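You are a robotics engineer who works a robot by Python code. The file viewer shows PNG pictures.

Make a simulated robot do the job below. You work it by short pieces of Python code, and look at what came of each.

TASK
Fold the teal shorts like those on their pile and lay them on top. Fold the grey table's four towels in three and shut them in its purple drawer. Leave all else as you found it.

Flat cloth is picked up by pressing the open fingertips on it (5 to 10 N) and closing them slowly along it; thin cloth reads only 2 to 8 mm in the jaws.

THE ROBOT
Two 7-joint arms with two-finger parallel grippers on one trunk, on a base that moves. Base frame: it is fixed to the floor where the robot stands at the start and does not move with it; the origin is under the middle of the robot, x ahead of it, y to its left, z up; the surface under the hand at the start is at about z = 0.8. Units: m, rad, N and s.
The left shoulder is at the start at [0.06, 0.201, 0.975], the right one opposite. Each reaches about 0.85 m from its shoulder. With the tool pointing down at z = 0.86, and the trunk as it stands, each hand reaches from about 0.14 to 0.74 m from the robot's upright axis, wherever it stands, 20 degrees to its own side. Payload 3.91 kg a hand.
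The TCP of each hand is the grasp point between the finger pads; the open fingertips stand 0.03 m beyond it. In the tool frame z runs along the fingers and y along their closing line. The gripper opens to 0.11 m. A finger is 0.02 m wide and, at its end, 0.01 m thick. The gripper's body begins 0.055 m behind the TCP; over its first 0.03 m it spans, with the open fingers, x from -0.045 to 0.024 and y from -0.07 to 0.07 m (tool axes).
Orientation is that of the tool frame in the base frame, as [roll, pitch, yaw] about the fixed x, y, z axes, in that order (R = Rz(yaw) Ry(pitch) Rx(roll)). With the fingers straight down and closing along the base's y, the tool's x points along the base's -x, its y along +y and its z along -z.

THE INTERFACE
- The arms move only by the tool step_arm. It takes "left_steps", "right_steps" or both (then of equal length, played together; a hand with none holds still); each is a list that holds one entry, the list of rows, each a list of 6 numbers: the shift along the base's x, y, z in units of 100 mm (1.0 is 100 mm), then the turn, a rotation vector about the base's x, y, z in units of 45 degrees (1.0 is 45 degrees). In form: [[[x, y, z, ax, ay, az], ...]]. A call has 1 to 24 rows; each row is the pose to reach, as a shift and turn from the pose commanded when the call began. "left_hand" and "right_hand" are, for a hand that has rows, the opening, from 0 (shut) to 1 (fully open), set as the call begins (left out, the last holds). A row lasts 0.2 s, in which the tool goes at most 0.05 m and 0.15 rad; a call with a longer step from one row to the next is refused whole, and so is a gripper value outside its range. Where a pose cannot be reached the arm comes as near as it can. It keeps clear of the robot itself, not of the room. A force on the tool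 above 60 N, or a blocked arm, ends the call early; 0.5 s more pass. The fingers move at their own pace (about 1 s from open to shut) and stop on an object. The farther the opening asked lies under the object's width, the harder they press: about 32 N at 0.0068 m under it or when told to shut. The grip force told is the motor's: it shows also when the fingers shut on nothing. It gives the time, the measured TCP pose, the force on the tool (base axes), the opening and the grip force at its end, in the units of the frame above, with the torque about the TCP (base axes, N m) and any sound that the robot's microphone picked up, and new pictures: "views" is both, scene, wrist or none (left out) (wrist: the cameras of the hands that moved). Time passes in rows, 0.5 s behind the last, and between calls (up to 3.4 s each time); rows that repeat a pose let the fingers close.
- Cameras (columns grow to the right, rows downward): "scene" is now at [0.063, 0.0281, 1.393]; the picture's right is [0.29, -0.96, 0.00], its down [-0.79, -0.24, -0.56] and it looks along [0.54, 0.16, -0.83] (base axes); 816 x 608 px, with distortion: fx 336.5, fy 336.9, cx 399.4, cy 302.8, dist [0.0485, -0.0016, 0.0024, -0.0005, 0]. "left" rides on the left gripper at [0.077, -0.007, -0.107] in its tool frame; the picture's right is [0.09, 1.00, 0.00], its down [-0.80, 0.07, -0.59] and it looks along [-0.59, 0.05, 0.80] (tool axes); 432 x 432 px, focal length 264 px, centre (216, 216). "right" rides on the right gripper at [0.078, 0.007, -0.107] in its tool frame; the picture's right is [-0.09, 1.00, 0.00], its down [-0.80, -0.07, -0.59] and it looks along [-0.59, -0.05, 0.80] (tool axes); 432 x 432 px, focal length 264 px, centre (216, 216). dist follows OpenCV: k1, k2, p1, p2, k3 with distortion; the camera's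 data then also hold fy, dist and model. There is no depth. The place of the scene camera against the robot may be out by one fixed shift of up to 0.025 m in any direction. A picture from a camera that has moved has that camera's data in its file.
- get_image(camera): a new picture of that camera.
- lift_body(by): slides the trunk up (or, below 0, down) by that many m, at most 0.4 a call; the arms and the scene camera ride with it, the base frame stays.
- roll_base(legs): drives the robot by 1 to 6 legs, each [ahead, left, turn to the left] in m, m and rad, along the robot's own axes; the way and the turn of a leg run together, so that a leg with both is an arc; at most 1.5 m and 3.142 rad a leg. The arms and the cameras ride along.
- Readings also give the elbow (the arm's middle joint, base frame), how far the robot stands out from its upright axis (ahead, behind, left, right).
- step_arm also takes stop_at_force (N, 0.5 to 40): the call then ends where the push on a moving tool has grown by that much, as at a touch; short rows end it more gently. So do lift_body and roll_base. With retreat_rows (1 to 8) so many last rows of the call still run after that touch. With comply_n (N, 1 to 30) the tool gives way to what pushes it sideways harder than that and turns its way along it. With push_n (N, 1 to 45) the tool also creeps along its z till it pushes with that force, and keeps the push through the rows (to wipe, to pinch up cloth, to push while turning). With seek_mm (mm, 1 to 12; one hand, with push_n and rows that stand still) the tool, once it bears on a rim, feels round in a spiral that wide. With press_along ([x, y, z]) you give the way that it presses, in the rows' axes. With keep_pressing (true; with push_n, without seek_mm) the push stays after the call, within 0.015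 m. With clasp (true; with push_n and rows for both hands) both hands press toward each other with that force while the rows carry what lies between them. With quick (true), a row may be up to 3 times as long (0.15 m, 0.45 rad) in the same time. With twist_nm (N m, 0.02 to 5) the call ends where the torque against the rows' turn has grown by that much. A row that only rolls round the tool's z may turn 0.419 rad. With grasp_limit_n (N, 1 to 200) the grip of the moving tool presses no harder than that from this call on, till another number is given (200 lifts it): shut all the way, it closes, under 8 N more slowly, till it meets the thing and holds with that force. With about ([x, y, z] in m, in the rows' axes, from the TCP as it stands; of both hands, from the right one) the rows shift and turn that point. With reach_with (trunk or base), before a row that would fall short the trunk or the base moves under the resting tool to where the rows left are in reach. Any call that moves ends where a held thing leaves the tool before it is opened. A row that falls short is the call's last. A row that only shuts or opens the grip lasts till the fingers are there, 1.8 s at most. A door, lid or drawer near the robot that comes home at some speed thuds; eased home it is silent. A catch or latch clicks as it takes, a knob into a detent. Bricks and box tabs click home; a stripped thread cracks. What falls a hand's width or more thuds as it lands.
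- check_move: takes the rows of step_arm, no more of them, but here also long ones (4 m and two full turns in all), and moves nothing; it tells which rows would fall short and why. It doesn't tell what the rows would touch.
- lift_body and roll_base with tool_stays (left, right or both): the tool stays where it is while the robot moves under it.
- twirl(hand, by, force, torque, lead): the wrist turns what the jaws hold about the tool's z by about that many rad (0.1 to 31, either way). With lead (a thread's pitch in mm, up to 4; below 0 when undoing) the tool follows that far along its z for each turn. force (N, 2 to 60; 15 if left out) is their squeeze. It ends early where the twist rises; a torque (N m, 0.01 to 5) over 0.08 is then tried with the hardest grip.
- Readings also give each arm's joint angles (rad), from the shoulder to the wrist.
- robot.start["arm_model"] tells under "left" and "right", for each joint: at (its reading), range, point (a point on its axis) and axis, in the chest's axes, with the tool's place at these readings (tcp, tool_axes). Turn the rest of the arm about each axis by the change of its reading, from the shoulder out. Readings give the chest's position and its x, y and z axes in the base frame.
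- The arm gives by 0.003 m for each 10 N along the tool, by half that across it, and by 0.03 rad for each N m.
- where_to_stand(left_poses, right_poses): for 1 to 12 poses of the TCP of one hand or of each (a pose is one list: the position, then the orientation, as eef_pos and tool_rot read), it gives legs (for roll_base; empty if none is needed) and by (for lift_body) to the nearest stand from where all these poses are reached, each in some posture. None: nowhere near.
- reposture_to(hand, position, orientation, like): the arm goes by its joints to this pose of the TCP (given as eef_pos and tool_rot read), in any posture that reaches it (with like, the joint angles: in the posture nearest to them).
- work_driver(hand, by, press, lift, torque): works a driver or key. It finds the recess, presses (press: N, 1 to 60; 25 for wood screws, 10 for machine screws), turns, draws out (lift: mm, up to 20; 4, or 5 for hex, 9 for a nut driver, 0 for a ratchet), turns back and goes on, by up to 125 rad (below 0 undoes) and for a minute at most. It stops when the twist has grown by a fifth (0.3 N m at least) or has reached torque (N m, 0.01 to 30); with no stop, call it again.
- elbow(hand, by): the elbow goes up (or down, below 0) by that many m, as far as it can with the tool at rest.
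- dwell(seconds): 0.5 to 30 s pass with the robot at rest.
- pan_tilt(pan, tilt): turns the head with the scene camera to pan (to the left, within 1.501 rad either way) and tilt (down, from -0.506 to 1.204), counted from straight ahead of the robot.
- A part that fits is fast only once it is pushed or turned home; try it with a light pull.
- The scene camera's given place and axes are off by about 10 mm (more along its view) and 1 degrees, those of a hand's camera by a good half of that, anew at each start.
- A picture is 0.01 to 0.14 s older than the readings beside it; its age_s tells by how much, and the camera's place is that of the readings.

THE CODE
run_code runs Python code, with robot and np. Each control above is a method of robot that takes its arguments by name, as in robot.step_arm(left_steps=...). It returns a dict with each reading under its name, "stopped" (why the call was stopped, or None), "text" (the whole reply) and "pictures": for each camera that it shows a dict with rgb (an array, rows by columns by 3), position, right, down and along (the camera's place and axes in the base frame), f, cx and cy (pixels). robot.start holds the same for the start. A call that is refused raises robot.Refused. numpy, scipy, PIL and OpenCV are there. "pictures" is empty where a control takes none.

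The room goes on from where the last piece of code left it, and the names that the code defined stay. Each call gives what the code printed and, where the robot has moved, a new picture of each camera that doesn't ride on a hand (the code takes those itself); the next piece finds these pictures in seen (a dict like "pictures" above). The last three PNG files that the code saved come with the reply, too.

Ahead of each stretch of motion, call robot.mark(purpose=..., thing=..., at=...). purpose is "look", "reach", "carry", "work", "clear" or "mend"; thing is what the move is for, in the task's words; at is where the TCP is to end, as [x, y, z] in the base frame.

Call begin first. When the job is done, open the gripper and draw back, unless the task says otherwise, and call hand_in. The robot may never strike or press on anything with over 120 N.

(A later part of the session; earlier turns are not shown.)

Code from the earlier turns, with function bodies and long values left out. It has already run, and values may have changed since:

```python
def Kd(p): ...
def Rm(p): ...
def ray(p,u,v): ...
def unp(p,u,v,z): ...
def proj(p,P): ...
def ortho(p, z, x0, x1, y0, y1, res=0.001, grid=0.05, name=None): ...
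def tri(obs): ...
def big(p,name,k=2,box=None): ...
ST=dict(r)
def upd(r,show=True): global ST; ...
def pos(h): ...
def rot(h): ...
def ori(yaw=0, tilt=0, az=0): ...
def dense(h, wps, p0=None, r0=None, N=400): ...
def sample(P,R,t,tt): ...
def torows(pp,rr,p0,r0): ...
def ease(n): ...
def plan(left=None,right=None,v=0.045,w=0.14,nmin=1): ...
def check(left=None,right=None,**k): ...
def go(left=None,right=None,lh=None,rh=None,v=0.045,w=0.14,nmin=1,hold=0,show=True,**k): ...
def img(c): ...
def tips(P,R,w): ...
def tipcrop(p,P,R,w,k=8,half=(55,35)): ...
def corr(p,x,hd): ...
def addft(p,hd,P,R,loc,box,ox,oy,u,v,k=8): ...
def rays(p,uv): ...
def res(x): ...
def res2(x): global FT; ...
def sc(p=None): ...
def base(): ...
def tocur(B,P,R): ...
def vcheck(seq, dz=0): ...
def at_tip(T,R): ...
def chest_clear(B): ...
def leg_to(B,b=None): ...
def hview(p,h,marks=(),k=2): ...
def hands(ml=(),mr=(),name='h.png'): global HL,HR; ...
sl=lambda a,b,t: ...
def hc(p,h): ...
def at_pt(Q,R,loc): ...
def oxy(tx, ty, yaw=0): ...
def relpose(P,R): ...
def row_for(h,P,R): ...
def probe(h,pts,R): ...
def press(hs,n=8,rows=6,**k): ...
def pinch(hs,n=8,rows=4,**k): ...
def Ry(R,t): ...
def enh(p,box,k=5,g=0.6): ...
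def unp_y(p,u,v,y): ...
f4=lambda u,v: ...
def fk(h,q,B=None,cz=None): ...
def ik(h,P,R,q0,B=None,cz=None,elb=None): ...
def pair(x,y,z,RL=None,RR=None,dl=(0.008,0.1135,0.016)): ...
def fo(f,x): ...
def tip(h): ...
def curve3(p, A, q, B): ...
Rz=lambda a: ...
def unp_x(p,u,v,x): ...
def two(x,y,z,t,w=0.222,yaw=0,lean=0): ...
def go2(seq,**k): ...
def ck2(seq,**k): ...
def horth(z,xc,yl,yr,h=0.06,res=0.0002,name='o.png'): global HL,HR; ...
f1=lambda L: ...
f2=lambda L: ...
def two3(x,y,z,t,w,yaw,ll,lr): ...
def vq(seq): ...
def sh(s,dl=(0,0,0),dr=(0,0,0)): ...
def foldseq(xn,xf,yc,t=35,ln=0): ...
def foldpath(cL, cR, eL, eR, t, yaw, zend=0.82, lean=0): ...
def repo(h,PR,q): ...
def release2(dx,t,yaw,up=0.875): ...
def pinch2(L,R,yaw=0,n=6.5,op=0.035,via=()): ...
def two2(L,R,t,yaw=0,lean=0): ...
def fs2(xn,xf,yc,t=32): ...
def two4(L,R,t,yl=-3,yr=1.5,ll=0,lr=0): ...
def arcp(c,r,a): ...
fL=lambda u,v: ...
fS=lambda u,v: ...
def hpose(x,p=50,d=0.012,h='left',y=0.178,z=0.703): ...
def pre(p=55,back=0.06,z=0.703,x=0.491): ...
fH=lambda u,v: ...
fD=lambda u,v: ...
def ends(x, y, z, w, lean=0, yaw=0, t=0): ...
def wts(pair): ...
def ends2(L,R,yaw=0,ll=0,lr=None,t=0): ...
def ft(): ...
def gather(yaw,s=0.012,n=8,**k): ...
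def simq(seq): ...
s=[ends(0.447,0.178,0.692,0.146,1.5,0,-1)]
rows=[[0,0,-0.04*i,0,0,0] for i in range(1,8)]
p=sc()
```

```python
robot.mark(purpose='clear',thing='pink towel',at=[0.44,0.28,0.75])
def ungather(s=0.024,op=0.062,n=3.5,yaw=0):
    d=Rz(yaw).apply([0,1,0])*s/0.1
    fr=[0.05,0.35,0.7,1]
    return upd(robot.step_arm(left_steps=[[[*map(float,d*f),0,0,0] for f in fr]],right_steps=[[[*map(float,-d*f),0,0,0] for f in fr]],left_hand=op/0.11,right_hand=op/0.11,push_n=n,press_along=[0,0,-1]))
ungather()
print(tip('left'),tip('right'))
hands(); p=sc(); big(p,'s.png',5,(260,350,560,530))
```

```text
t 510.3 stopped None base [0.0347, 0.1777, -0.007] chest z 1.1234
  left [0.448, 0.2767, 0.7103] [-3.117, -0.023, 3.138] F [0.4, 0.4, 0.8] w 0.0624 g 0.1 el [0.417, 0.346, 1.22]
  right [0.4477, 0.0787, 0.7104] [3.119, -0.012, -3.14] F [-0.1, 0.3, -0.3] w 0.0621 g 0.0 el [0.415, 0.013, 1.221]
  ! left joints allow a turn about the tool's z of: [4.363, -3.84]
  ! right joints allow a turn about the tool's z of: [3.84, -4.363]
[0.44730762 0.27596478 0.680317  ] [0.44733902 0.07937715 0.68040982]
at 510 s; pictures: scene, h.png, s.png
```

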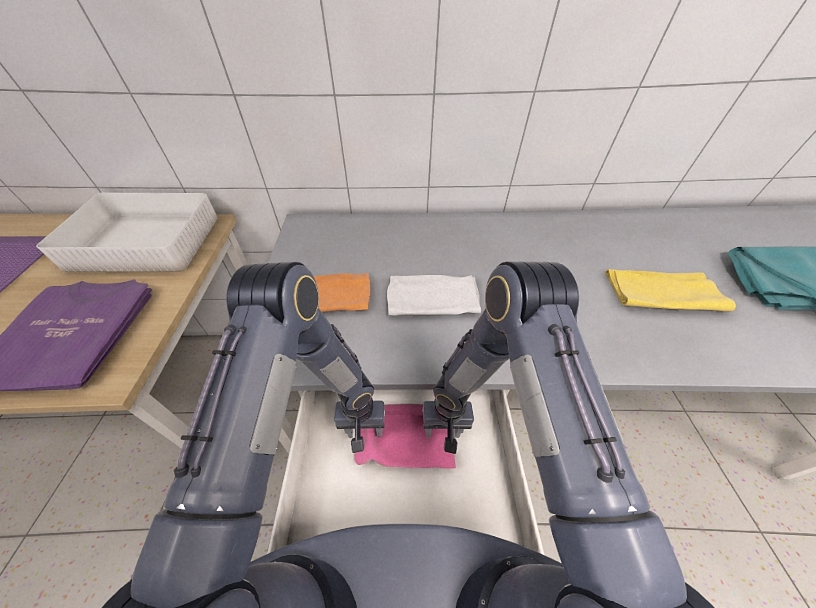

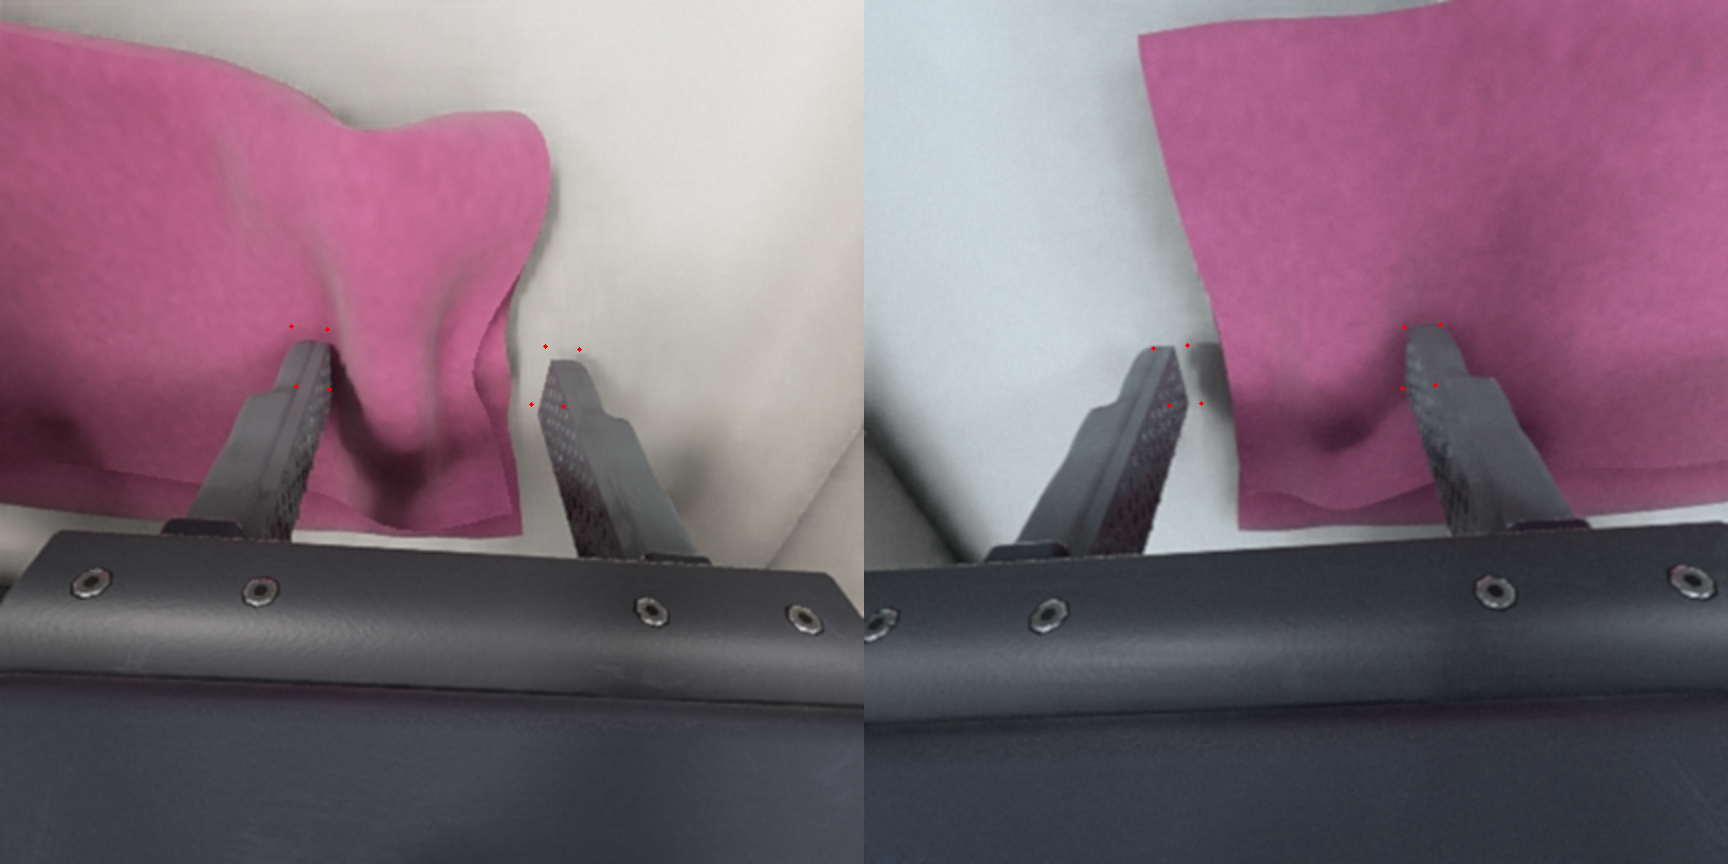

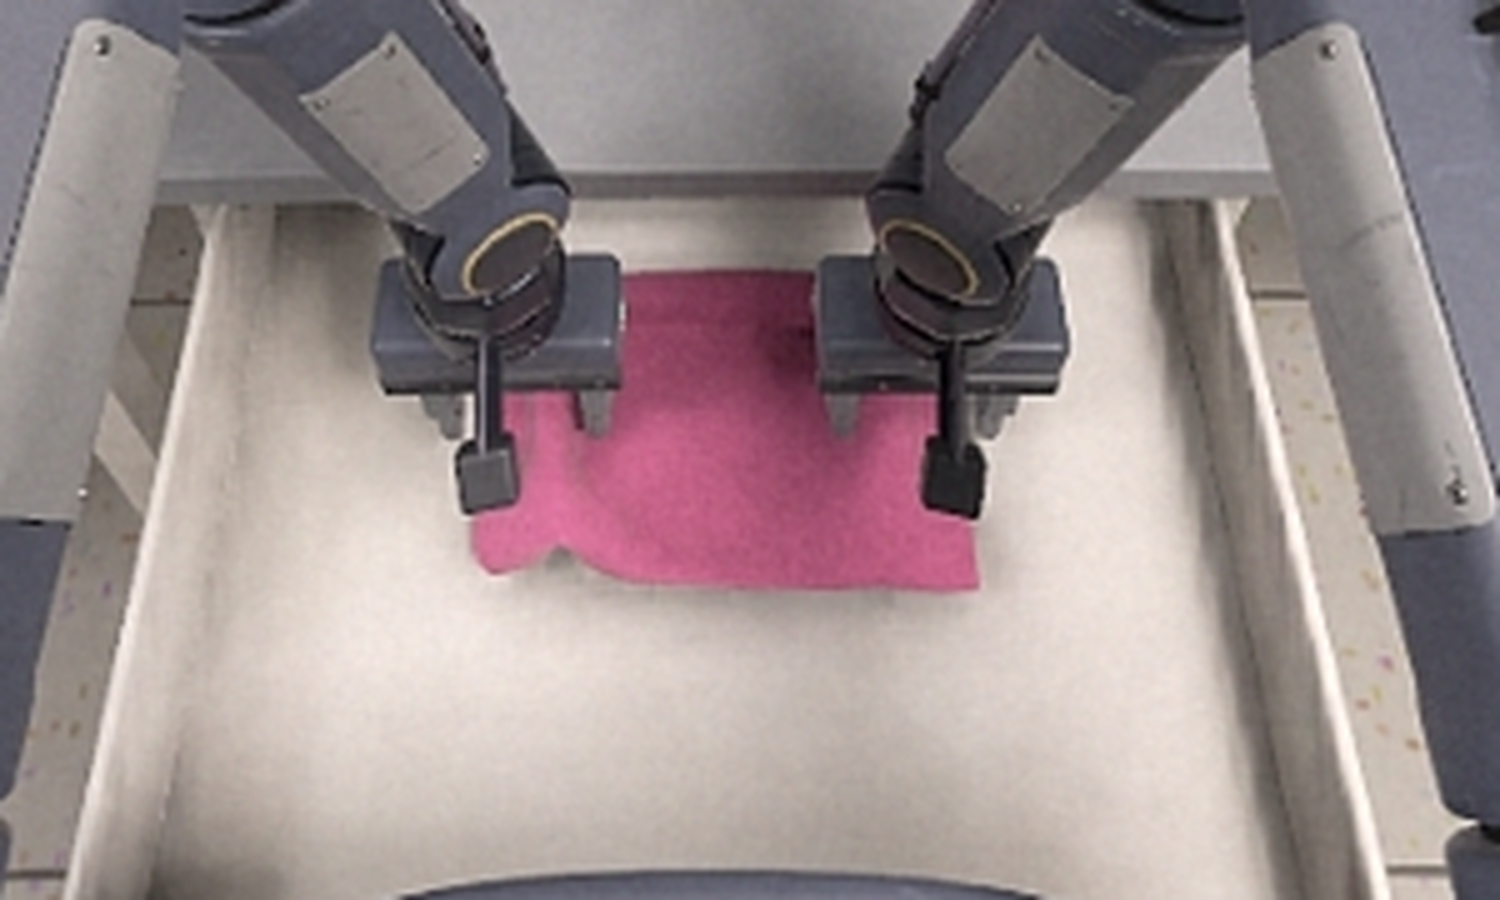

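```python
robot.mark(purpose='work',thing='pink towel',at=[0.448,0.328,0.71])
def wipe(sl_=0.052,sr=0.052,n=3,yaw=0):
    d=Rz(yaw).apply([0,1,0])/0.1
    fr=[0,0.05,0.17,0.32,0.48,0.64,0.8,0.93,1]
    return upd(robot.step_arm(left_steps=[[[*map(float,d*f*sl_),0,0,0] for f in fr]],right_steps=[[[*map(float,-d*f*sr),0,0,0] for f in fr]],push_n=n,press_along=[0,0,-1]))
wipe(0.052,0.046)
print(tip('left'),tip('right'))
hands(); p=sc(); big(p,'s.png',5,(260,350,560,530))
```

```text
t 512.6 stopped None base [0.0347, 0.1777, -0.007] chest z 1.1234
  left [0.4484, 0.3289, 0.706] [-3.117, -0.023, 3.138] F [0.2, 0.9, 0.7] w 0.0624 g 0.1 el [0.42, 0.386, 1.218]
  right [0.4477, 0.0327, 0.7018] [3.119, -0.012, -3.14] F [-0.3, 0.7, 0.2] w 0.0621 g 0.4 el [0.418, -0.02, 1.215]
  ! left joints allow a turn about the tool's z of: [4.189, -4.014]
  ! right joints allow a turn about the tool's z of: [4.014, -4.189]
[0.44770762 0.32816478 0.676017  ] [0.44733902 0.03337715 0.67180982]
at 513 s; pictures: scene, h.png, s.png
```

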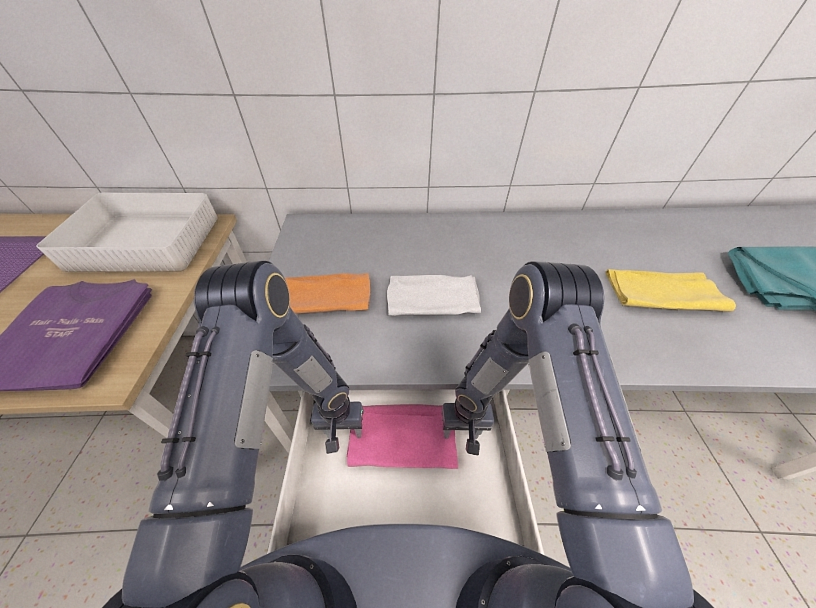

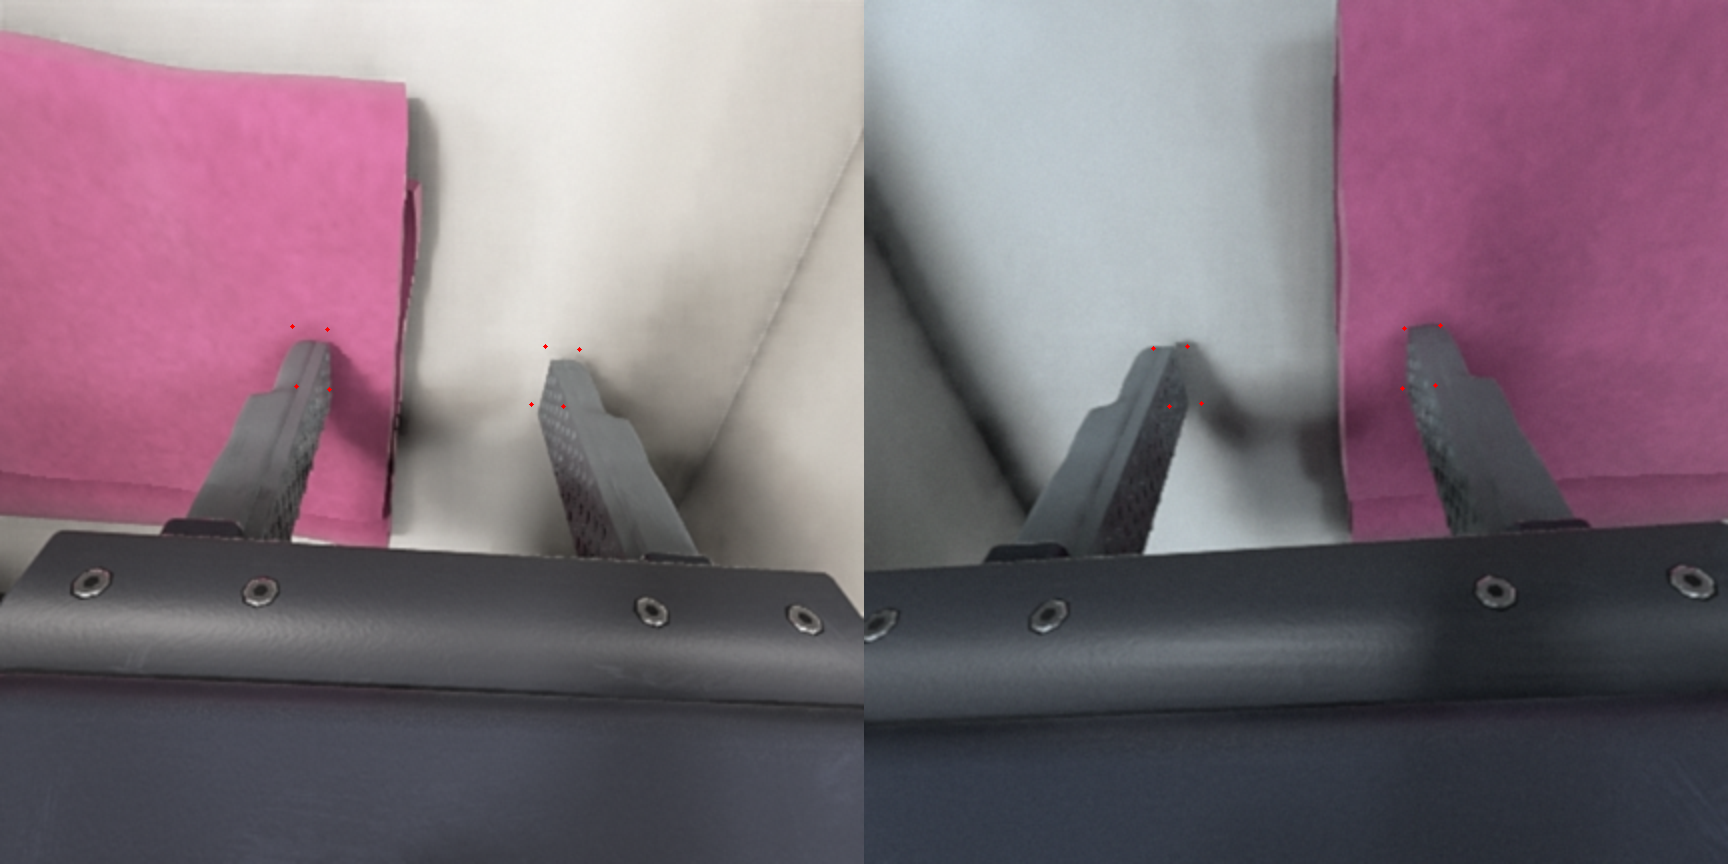

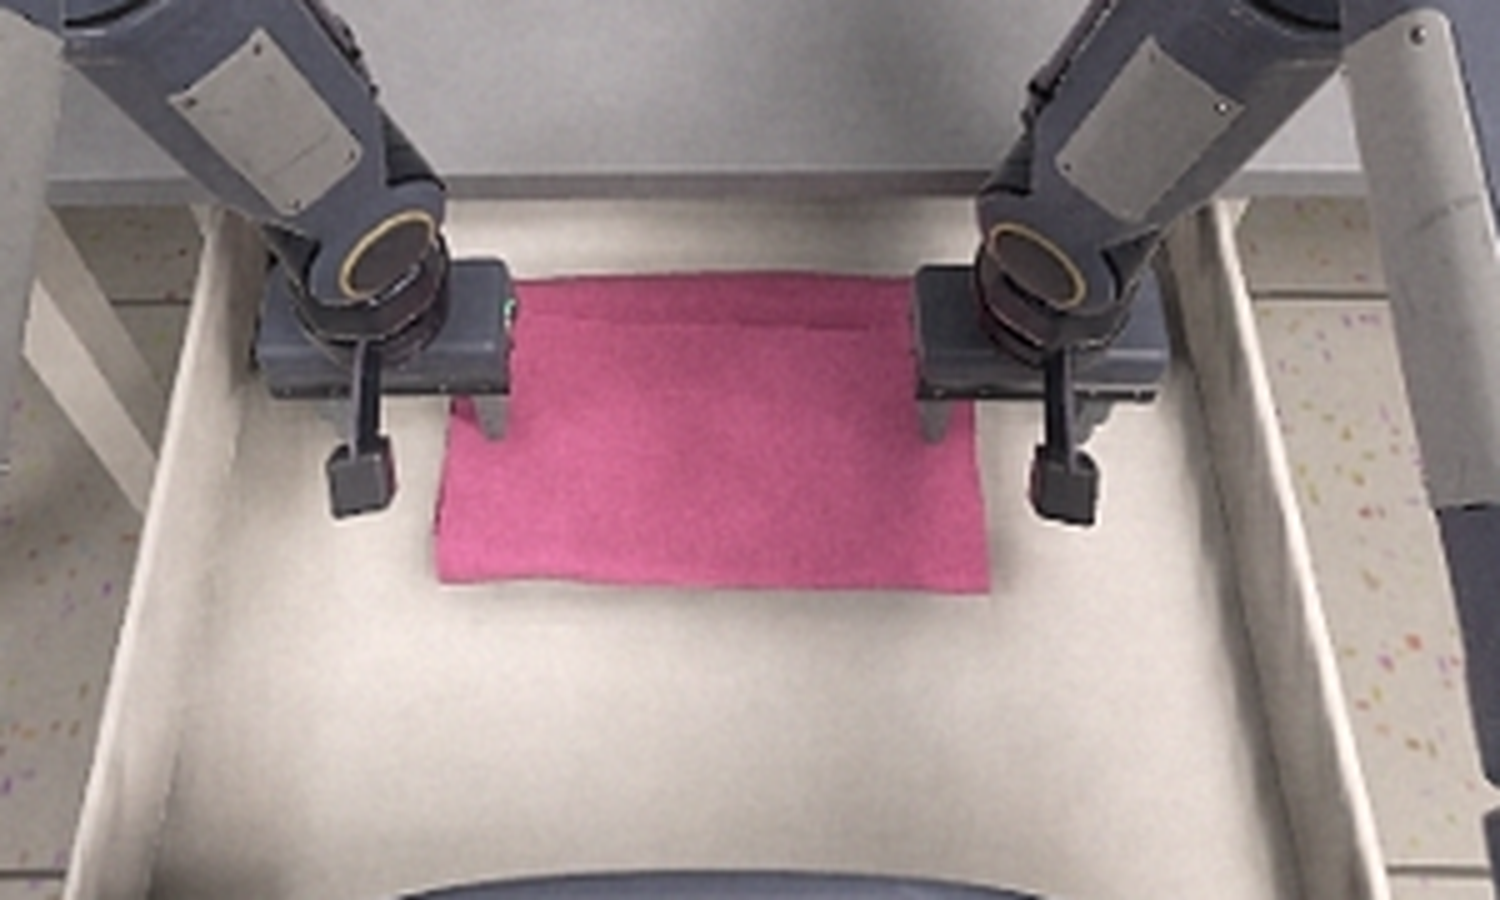

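```python
robot.mark(purpose='clear',thing='pink towel',at=[0.63,0.29,0.915])
def outof(x,w=0.23):
    b=base(); c=(tip('left')+tip('right'))/2; w0=tip('left')[1]-tip('right')[1]
    s=[ends(x,c[1],c[2]+0.04,w0,1,0,-1),ends(x+0.005,c[1],0.80,(w0+w)/2,0,0,-2),ends(max(x+0.05,b[0]+0.47),b[1],0.868,w,0,0,-1),ends(b[0]+0.60,b[1],0.885,w)]
    return s
s=outof(0.445)
if ck2(s):
    go2(s)
    robot.mark(purpose='reach',thing='yellow towel',at=[0.83,-0.5,0.84])
    PKD=sc(); ortho(PKD,0.675,0.3,0.6,-0.05,0.4,0.0004,0.05,'c.png')
    r=upd(robot.roll_base(legs=[leg_to([0.225,-0.585,0])]))
    E0=sc(r['pictures']['scene'])
    horth(0.815,0.83,-0.48,-0.70,0.1,0.00025)
    ortho(E0,0.815,0.68,0.96,-0.79,-0.39,0.0003,0.05,'s.png');
    print(ST['left_joint angles'],ST['right_joint angles'])
```

```text
n 10 every row is in reach
t 515.1 stopped None base [0.0347, 0.1777, -0.007] chest z 1.1236
  left [0.6343, 0.2922, 0.9144] [-3.14, -0.004, -3.136] F [0.1, 1.1, 0.5] w 0.0624 g 0.1 el [0.392, 0.413, 1.281]
  right [0.6351, 0.0631, 0.9146] [-3.142, -0.009, -3.14] F [-0.5, 0.2, -0.4] w 0.0618 g 0.1 el [0.392, -0.057, 1.278]
  ! left joints allow a turn about the tool's z of: [3.665, -3.316]
  ! right joints allow a turn about the tool's z of: [3.316, -3.665]
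t 519.4 stopped None base [0.2216, -0.5691, 0.021] chest z 1.1236
  left [0.8167, -0.4422, 0.9147] [-3.142, 0.007, -3.115] F [-0.1, 0.1, 0.6] w 0.0624 g 0.2 el [0.572, -0.327, 1.283]
  right [0.8229, -0.6718, 0.9147] [3.142, -0.005, -3.119] F [-0.3, 0.5, -0.2] w 0.0618 g 0.0 el [0.582, -0.798, 1.279]
[-0.068, 1.07, 0.141, 1.178, -0.564, 1.018, 0.476] [-0.079, 1.089, 0.147, 1.145, -0.559, 1.045, 0.463]
at 519 s; pictures: scene, c.png, o.png, s.png
```

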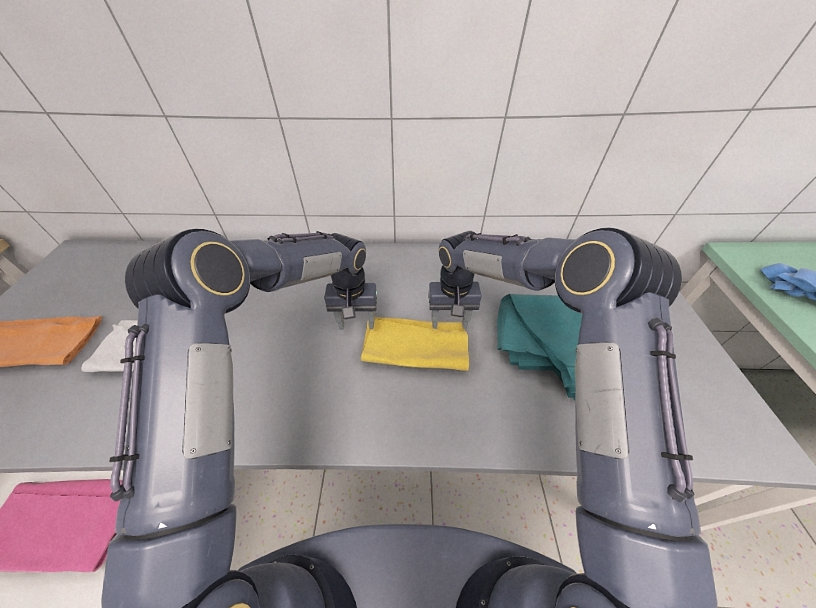

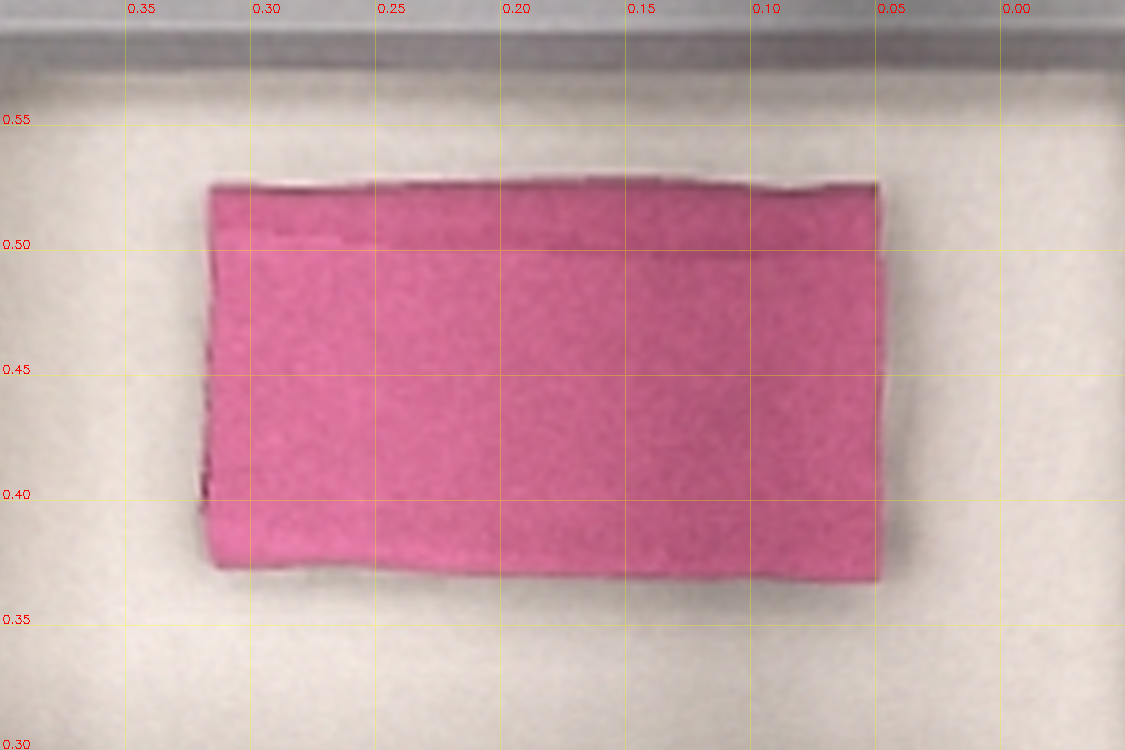

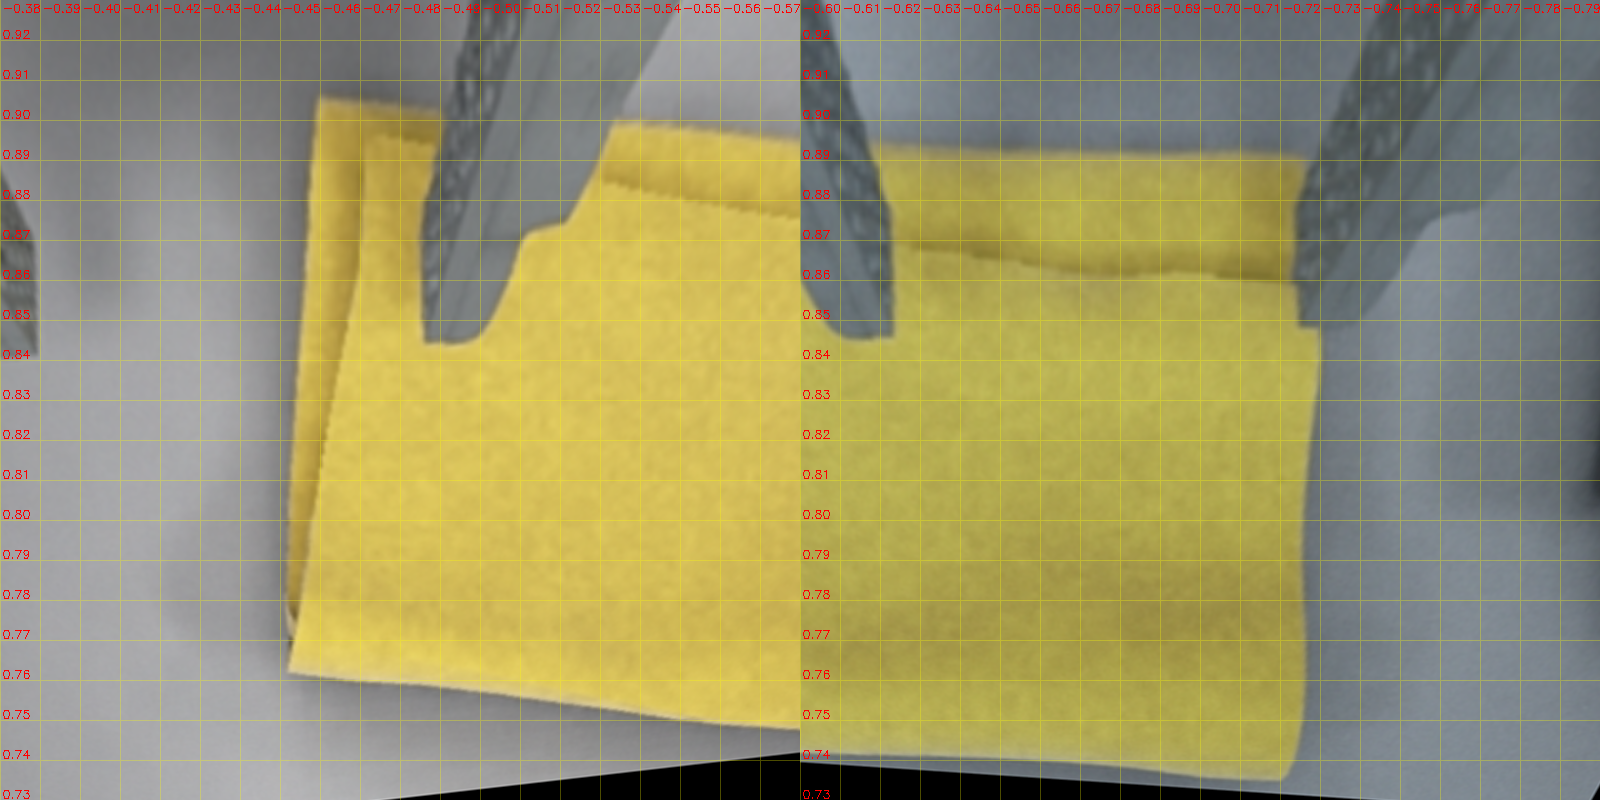

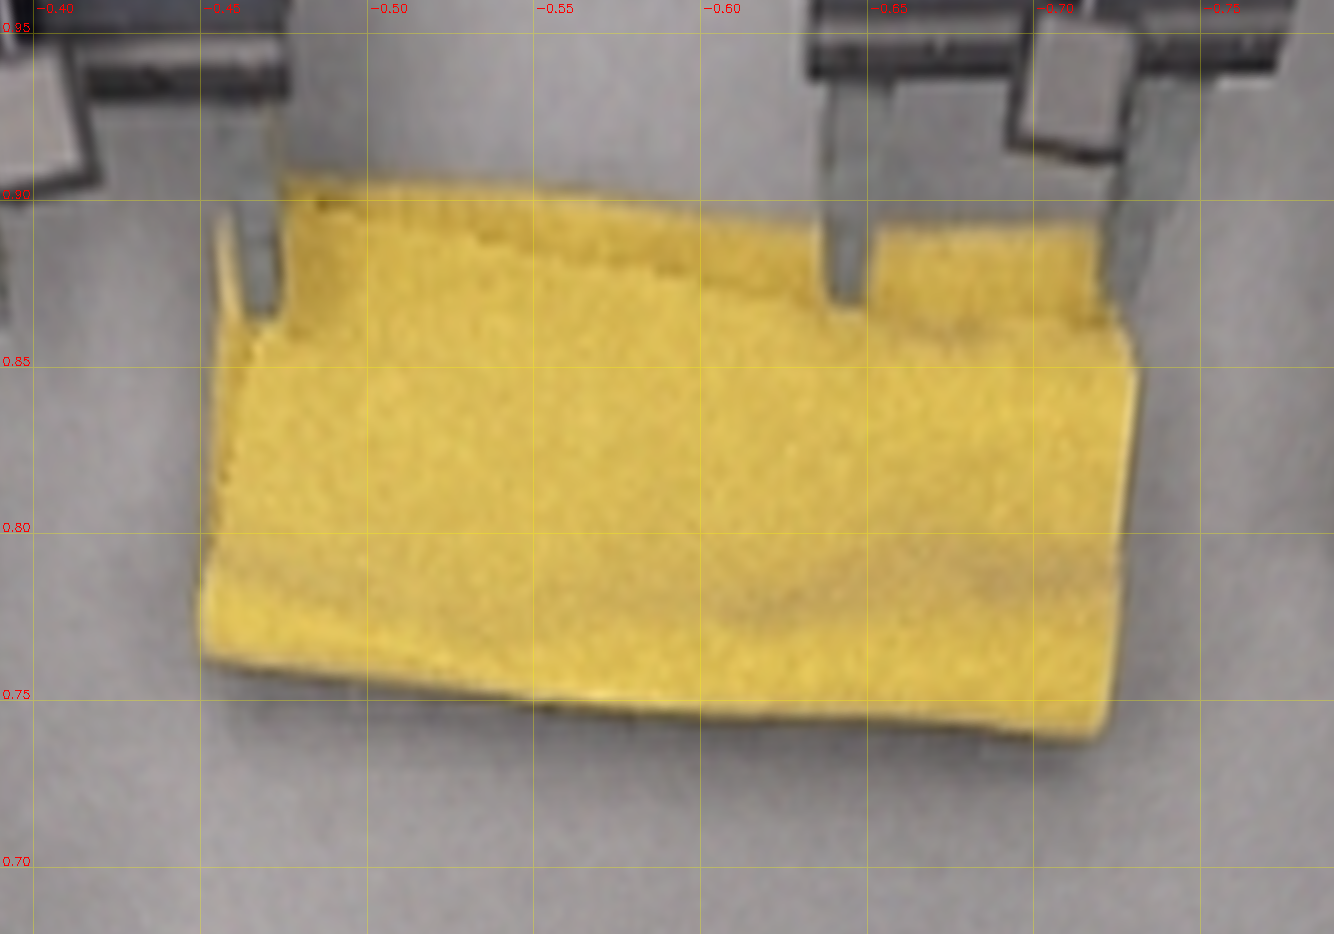

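```python
def setdown(L,R,yaw,n=7):
    d=Rz(yaw).apply([0,0.002,0])
    s=[ends2(np.r_[L,0.848]+d,np.r_[R,0.848]-d,yaw),ends2(np.r_[L,0.817],np.r_[R,0.817],yaw)]
    if not ck2(s): return
    go2(s,v=0.03,show=False); F0=ft()
    press(['left','right'],n,4); F1=ft()
    for h in F0: d=F1[h]-F0[h]; print(h,np.round(d,2),'offset y',round(d[3]/d[2],4),tip(h))
YW=-4.5
setdown([0.829,-0.505],[0.815,-0.680],YW)
hands()
```

```text
n 3 every row is in reach
t 521.8 stopped None base [0.2216, -0.5689, 0.021] chest z 1.1238
  left [0.8291, -0.5054, 0.8415] [3.142, 0.0, 3.063] F [-0.6, 0.3, 4.3] w 0.0624 g 0.3 el [0.6, -0.376, 1.22]
  right [0.8148, -0.6802, 0.8407] [3.142, -0.002, 3.061] F [-1.2, -0.1, 4.8] w 0.0618 g 0.0 el [0.598, -0.793, 1.244]
  ! left joints allow a turn about the tool's z of: [3.665, -3.142]
  ! right joints allow a turn about the tool's z of: [3.142, -3.84]
left [-0.6   0.1   3.4  -0.05 -0.06  0.02] offset y -0.0147 [ 0.82909904 -0.50541218  0.8115    ]
right [-0.7  -0.6   5.    0.08  0.08  0.  ] offset y 0.016 [ 0.81473921 -0.68020735  0.81070006]
at 522 s; pictures: scene, h.png
```

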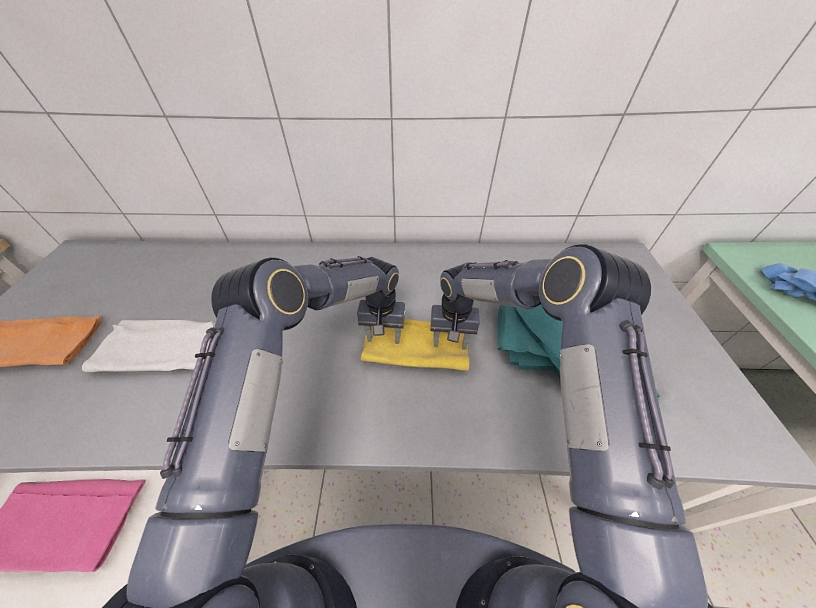

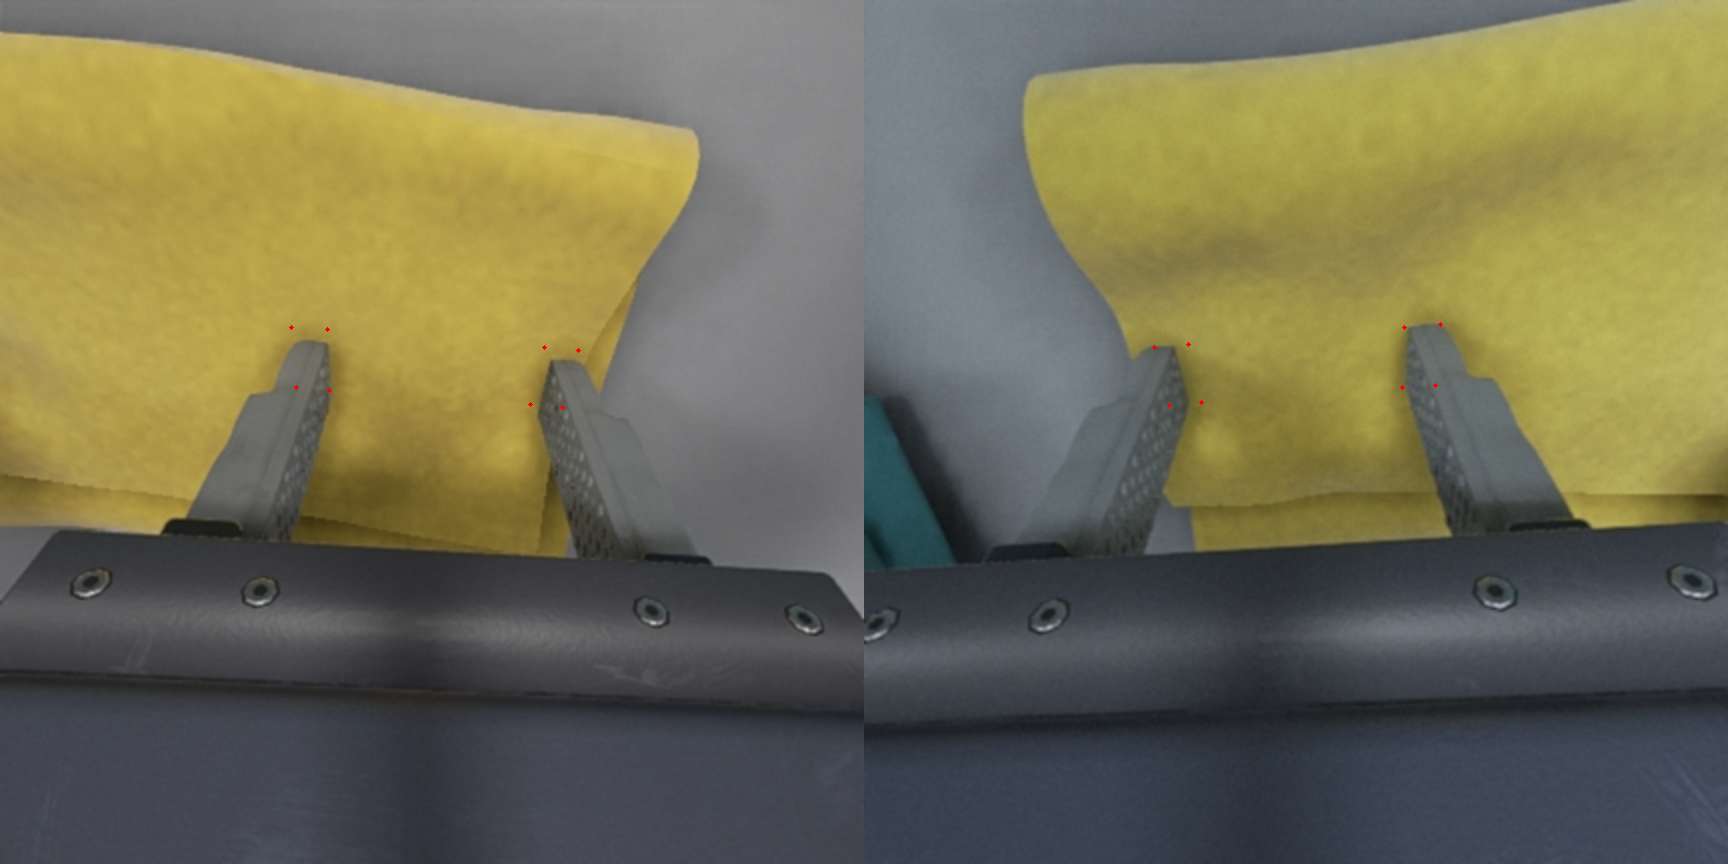

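```python
gather(YW,0.015)
hands()
```

```text
t 523.7 stopped None base [0.2216, -0.5689, 0.021] chest z 1.1237
  left [0.8284, -0.5217, 0.8404] [-3.136, 0.002, 3.063] F [-0.5, -2.4, 6.9] w 0.0141 g 30.6 el [0.601, -0.386, 1.216]
  right [0.8166, -0.6636, 0.8402] [3.136, 0.007, 3.068] F [0.2, 1.5, 7.6] w 0.0122 g 29.0 el [0.6, -0.783, 1.241]
  ! left joints allow a turn about the tool's z of: [3.665, -2.967]
  ! right joints allow a turn about the tool's z of: [3.142, -3.84]
at 524 s; pictures: scene, h.png
```

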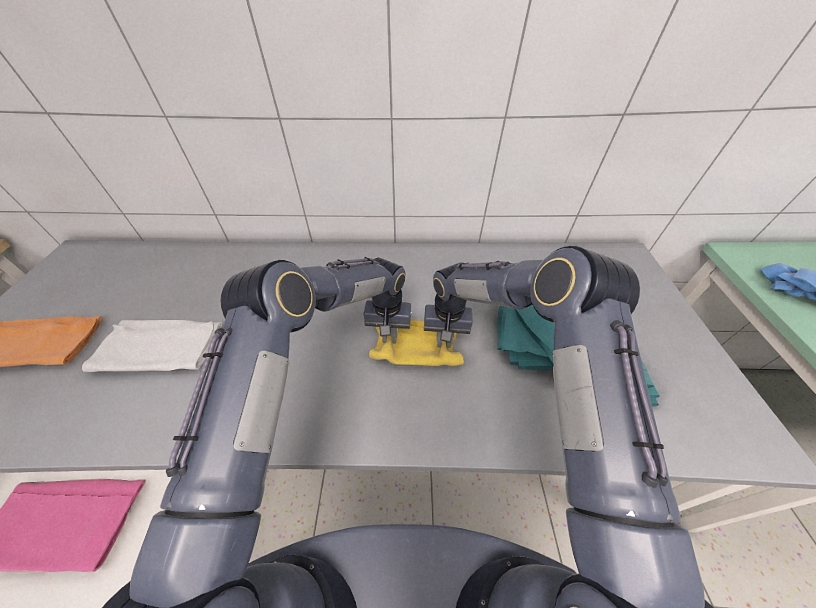

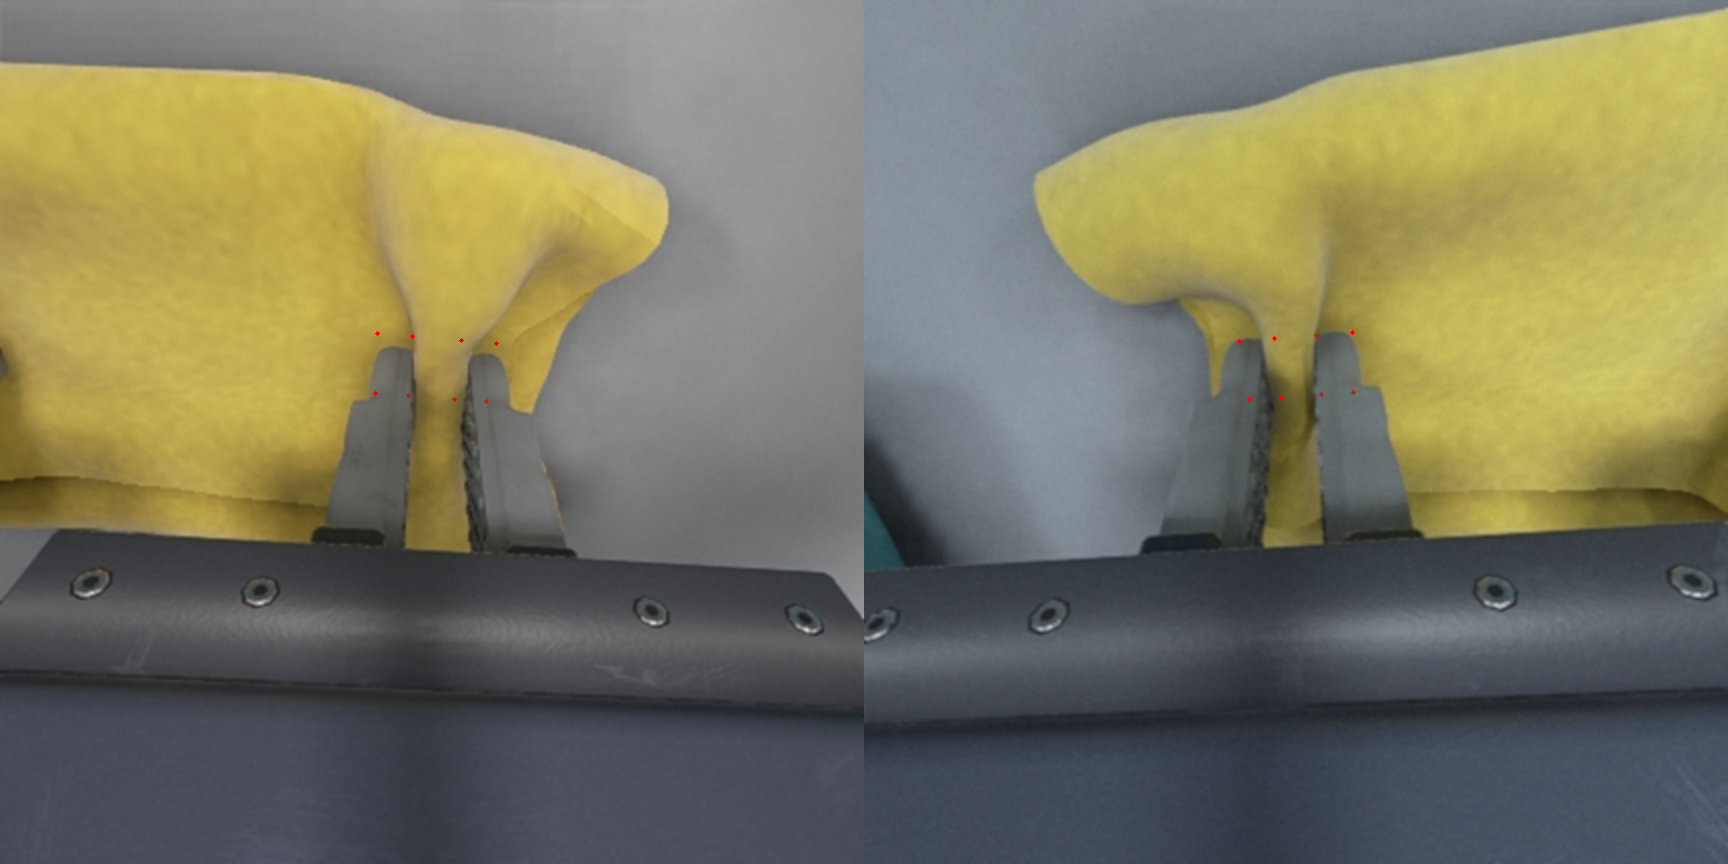

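```python
robot.mark(purpose='carry',thing='yellow towel',at=[0.448,0.25,0.716])
def liftup(yaw,w,back=0.055):
    c=(tip('left')+tip('right'))/2; b=base(); hd=np.degrees(b[2])
    e=b[:2]+Rz(hd).apply([c[0]-b[0]-back,0,0])[:2]
    s=[ends(c[0],c[1],0.818,w-0.006,2,yaw),ends(c[0]-0.003,c[1],0.85,w-0.010,7,yaw*0.7+hd*0.3),ends(e[0],e[1],0.915,w-0.008,10,hd)]
    if ck2(s,v=0.028): return go2(s,v=0.028)
liftup(YW,0.142)
print(tip('left'),tip('right'))
hands(); p=sc(); big(p,'s.png',5,(310,260,510,400))
```

```text
n 7 every row is in reach
t 525.7 stopped None base [0.2216, -0.5689, 0.021] chest z 1.1236
  left [0.7659, -0.4834, 0.9417] [-2.969, -0.005, -3.122] F [-0.2, -0.4, 0.3] w 0.0134 g 28.3 el [0.546, -0.307, 1.319]
  right [0.7686, -0.6307, 0.9409] [2.976, -0.011, -3.126] F [-0.2, 1.2, -0.7] w 0.0102 g 25.2 el [0.557, -0.818, 1.316]
  ! left joints allow a turn about the tool's z of: [3.84, -3.491]
  ! right joints allow a turn about the tool's z of: [3.316, -3.84]
[ 0.76585319 -0.48855402  0.91214608] [ 0.76819746 -0.62576057  0.91131217]
at 526 s; pictures: scene, h.png, s.png
```

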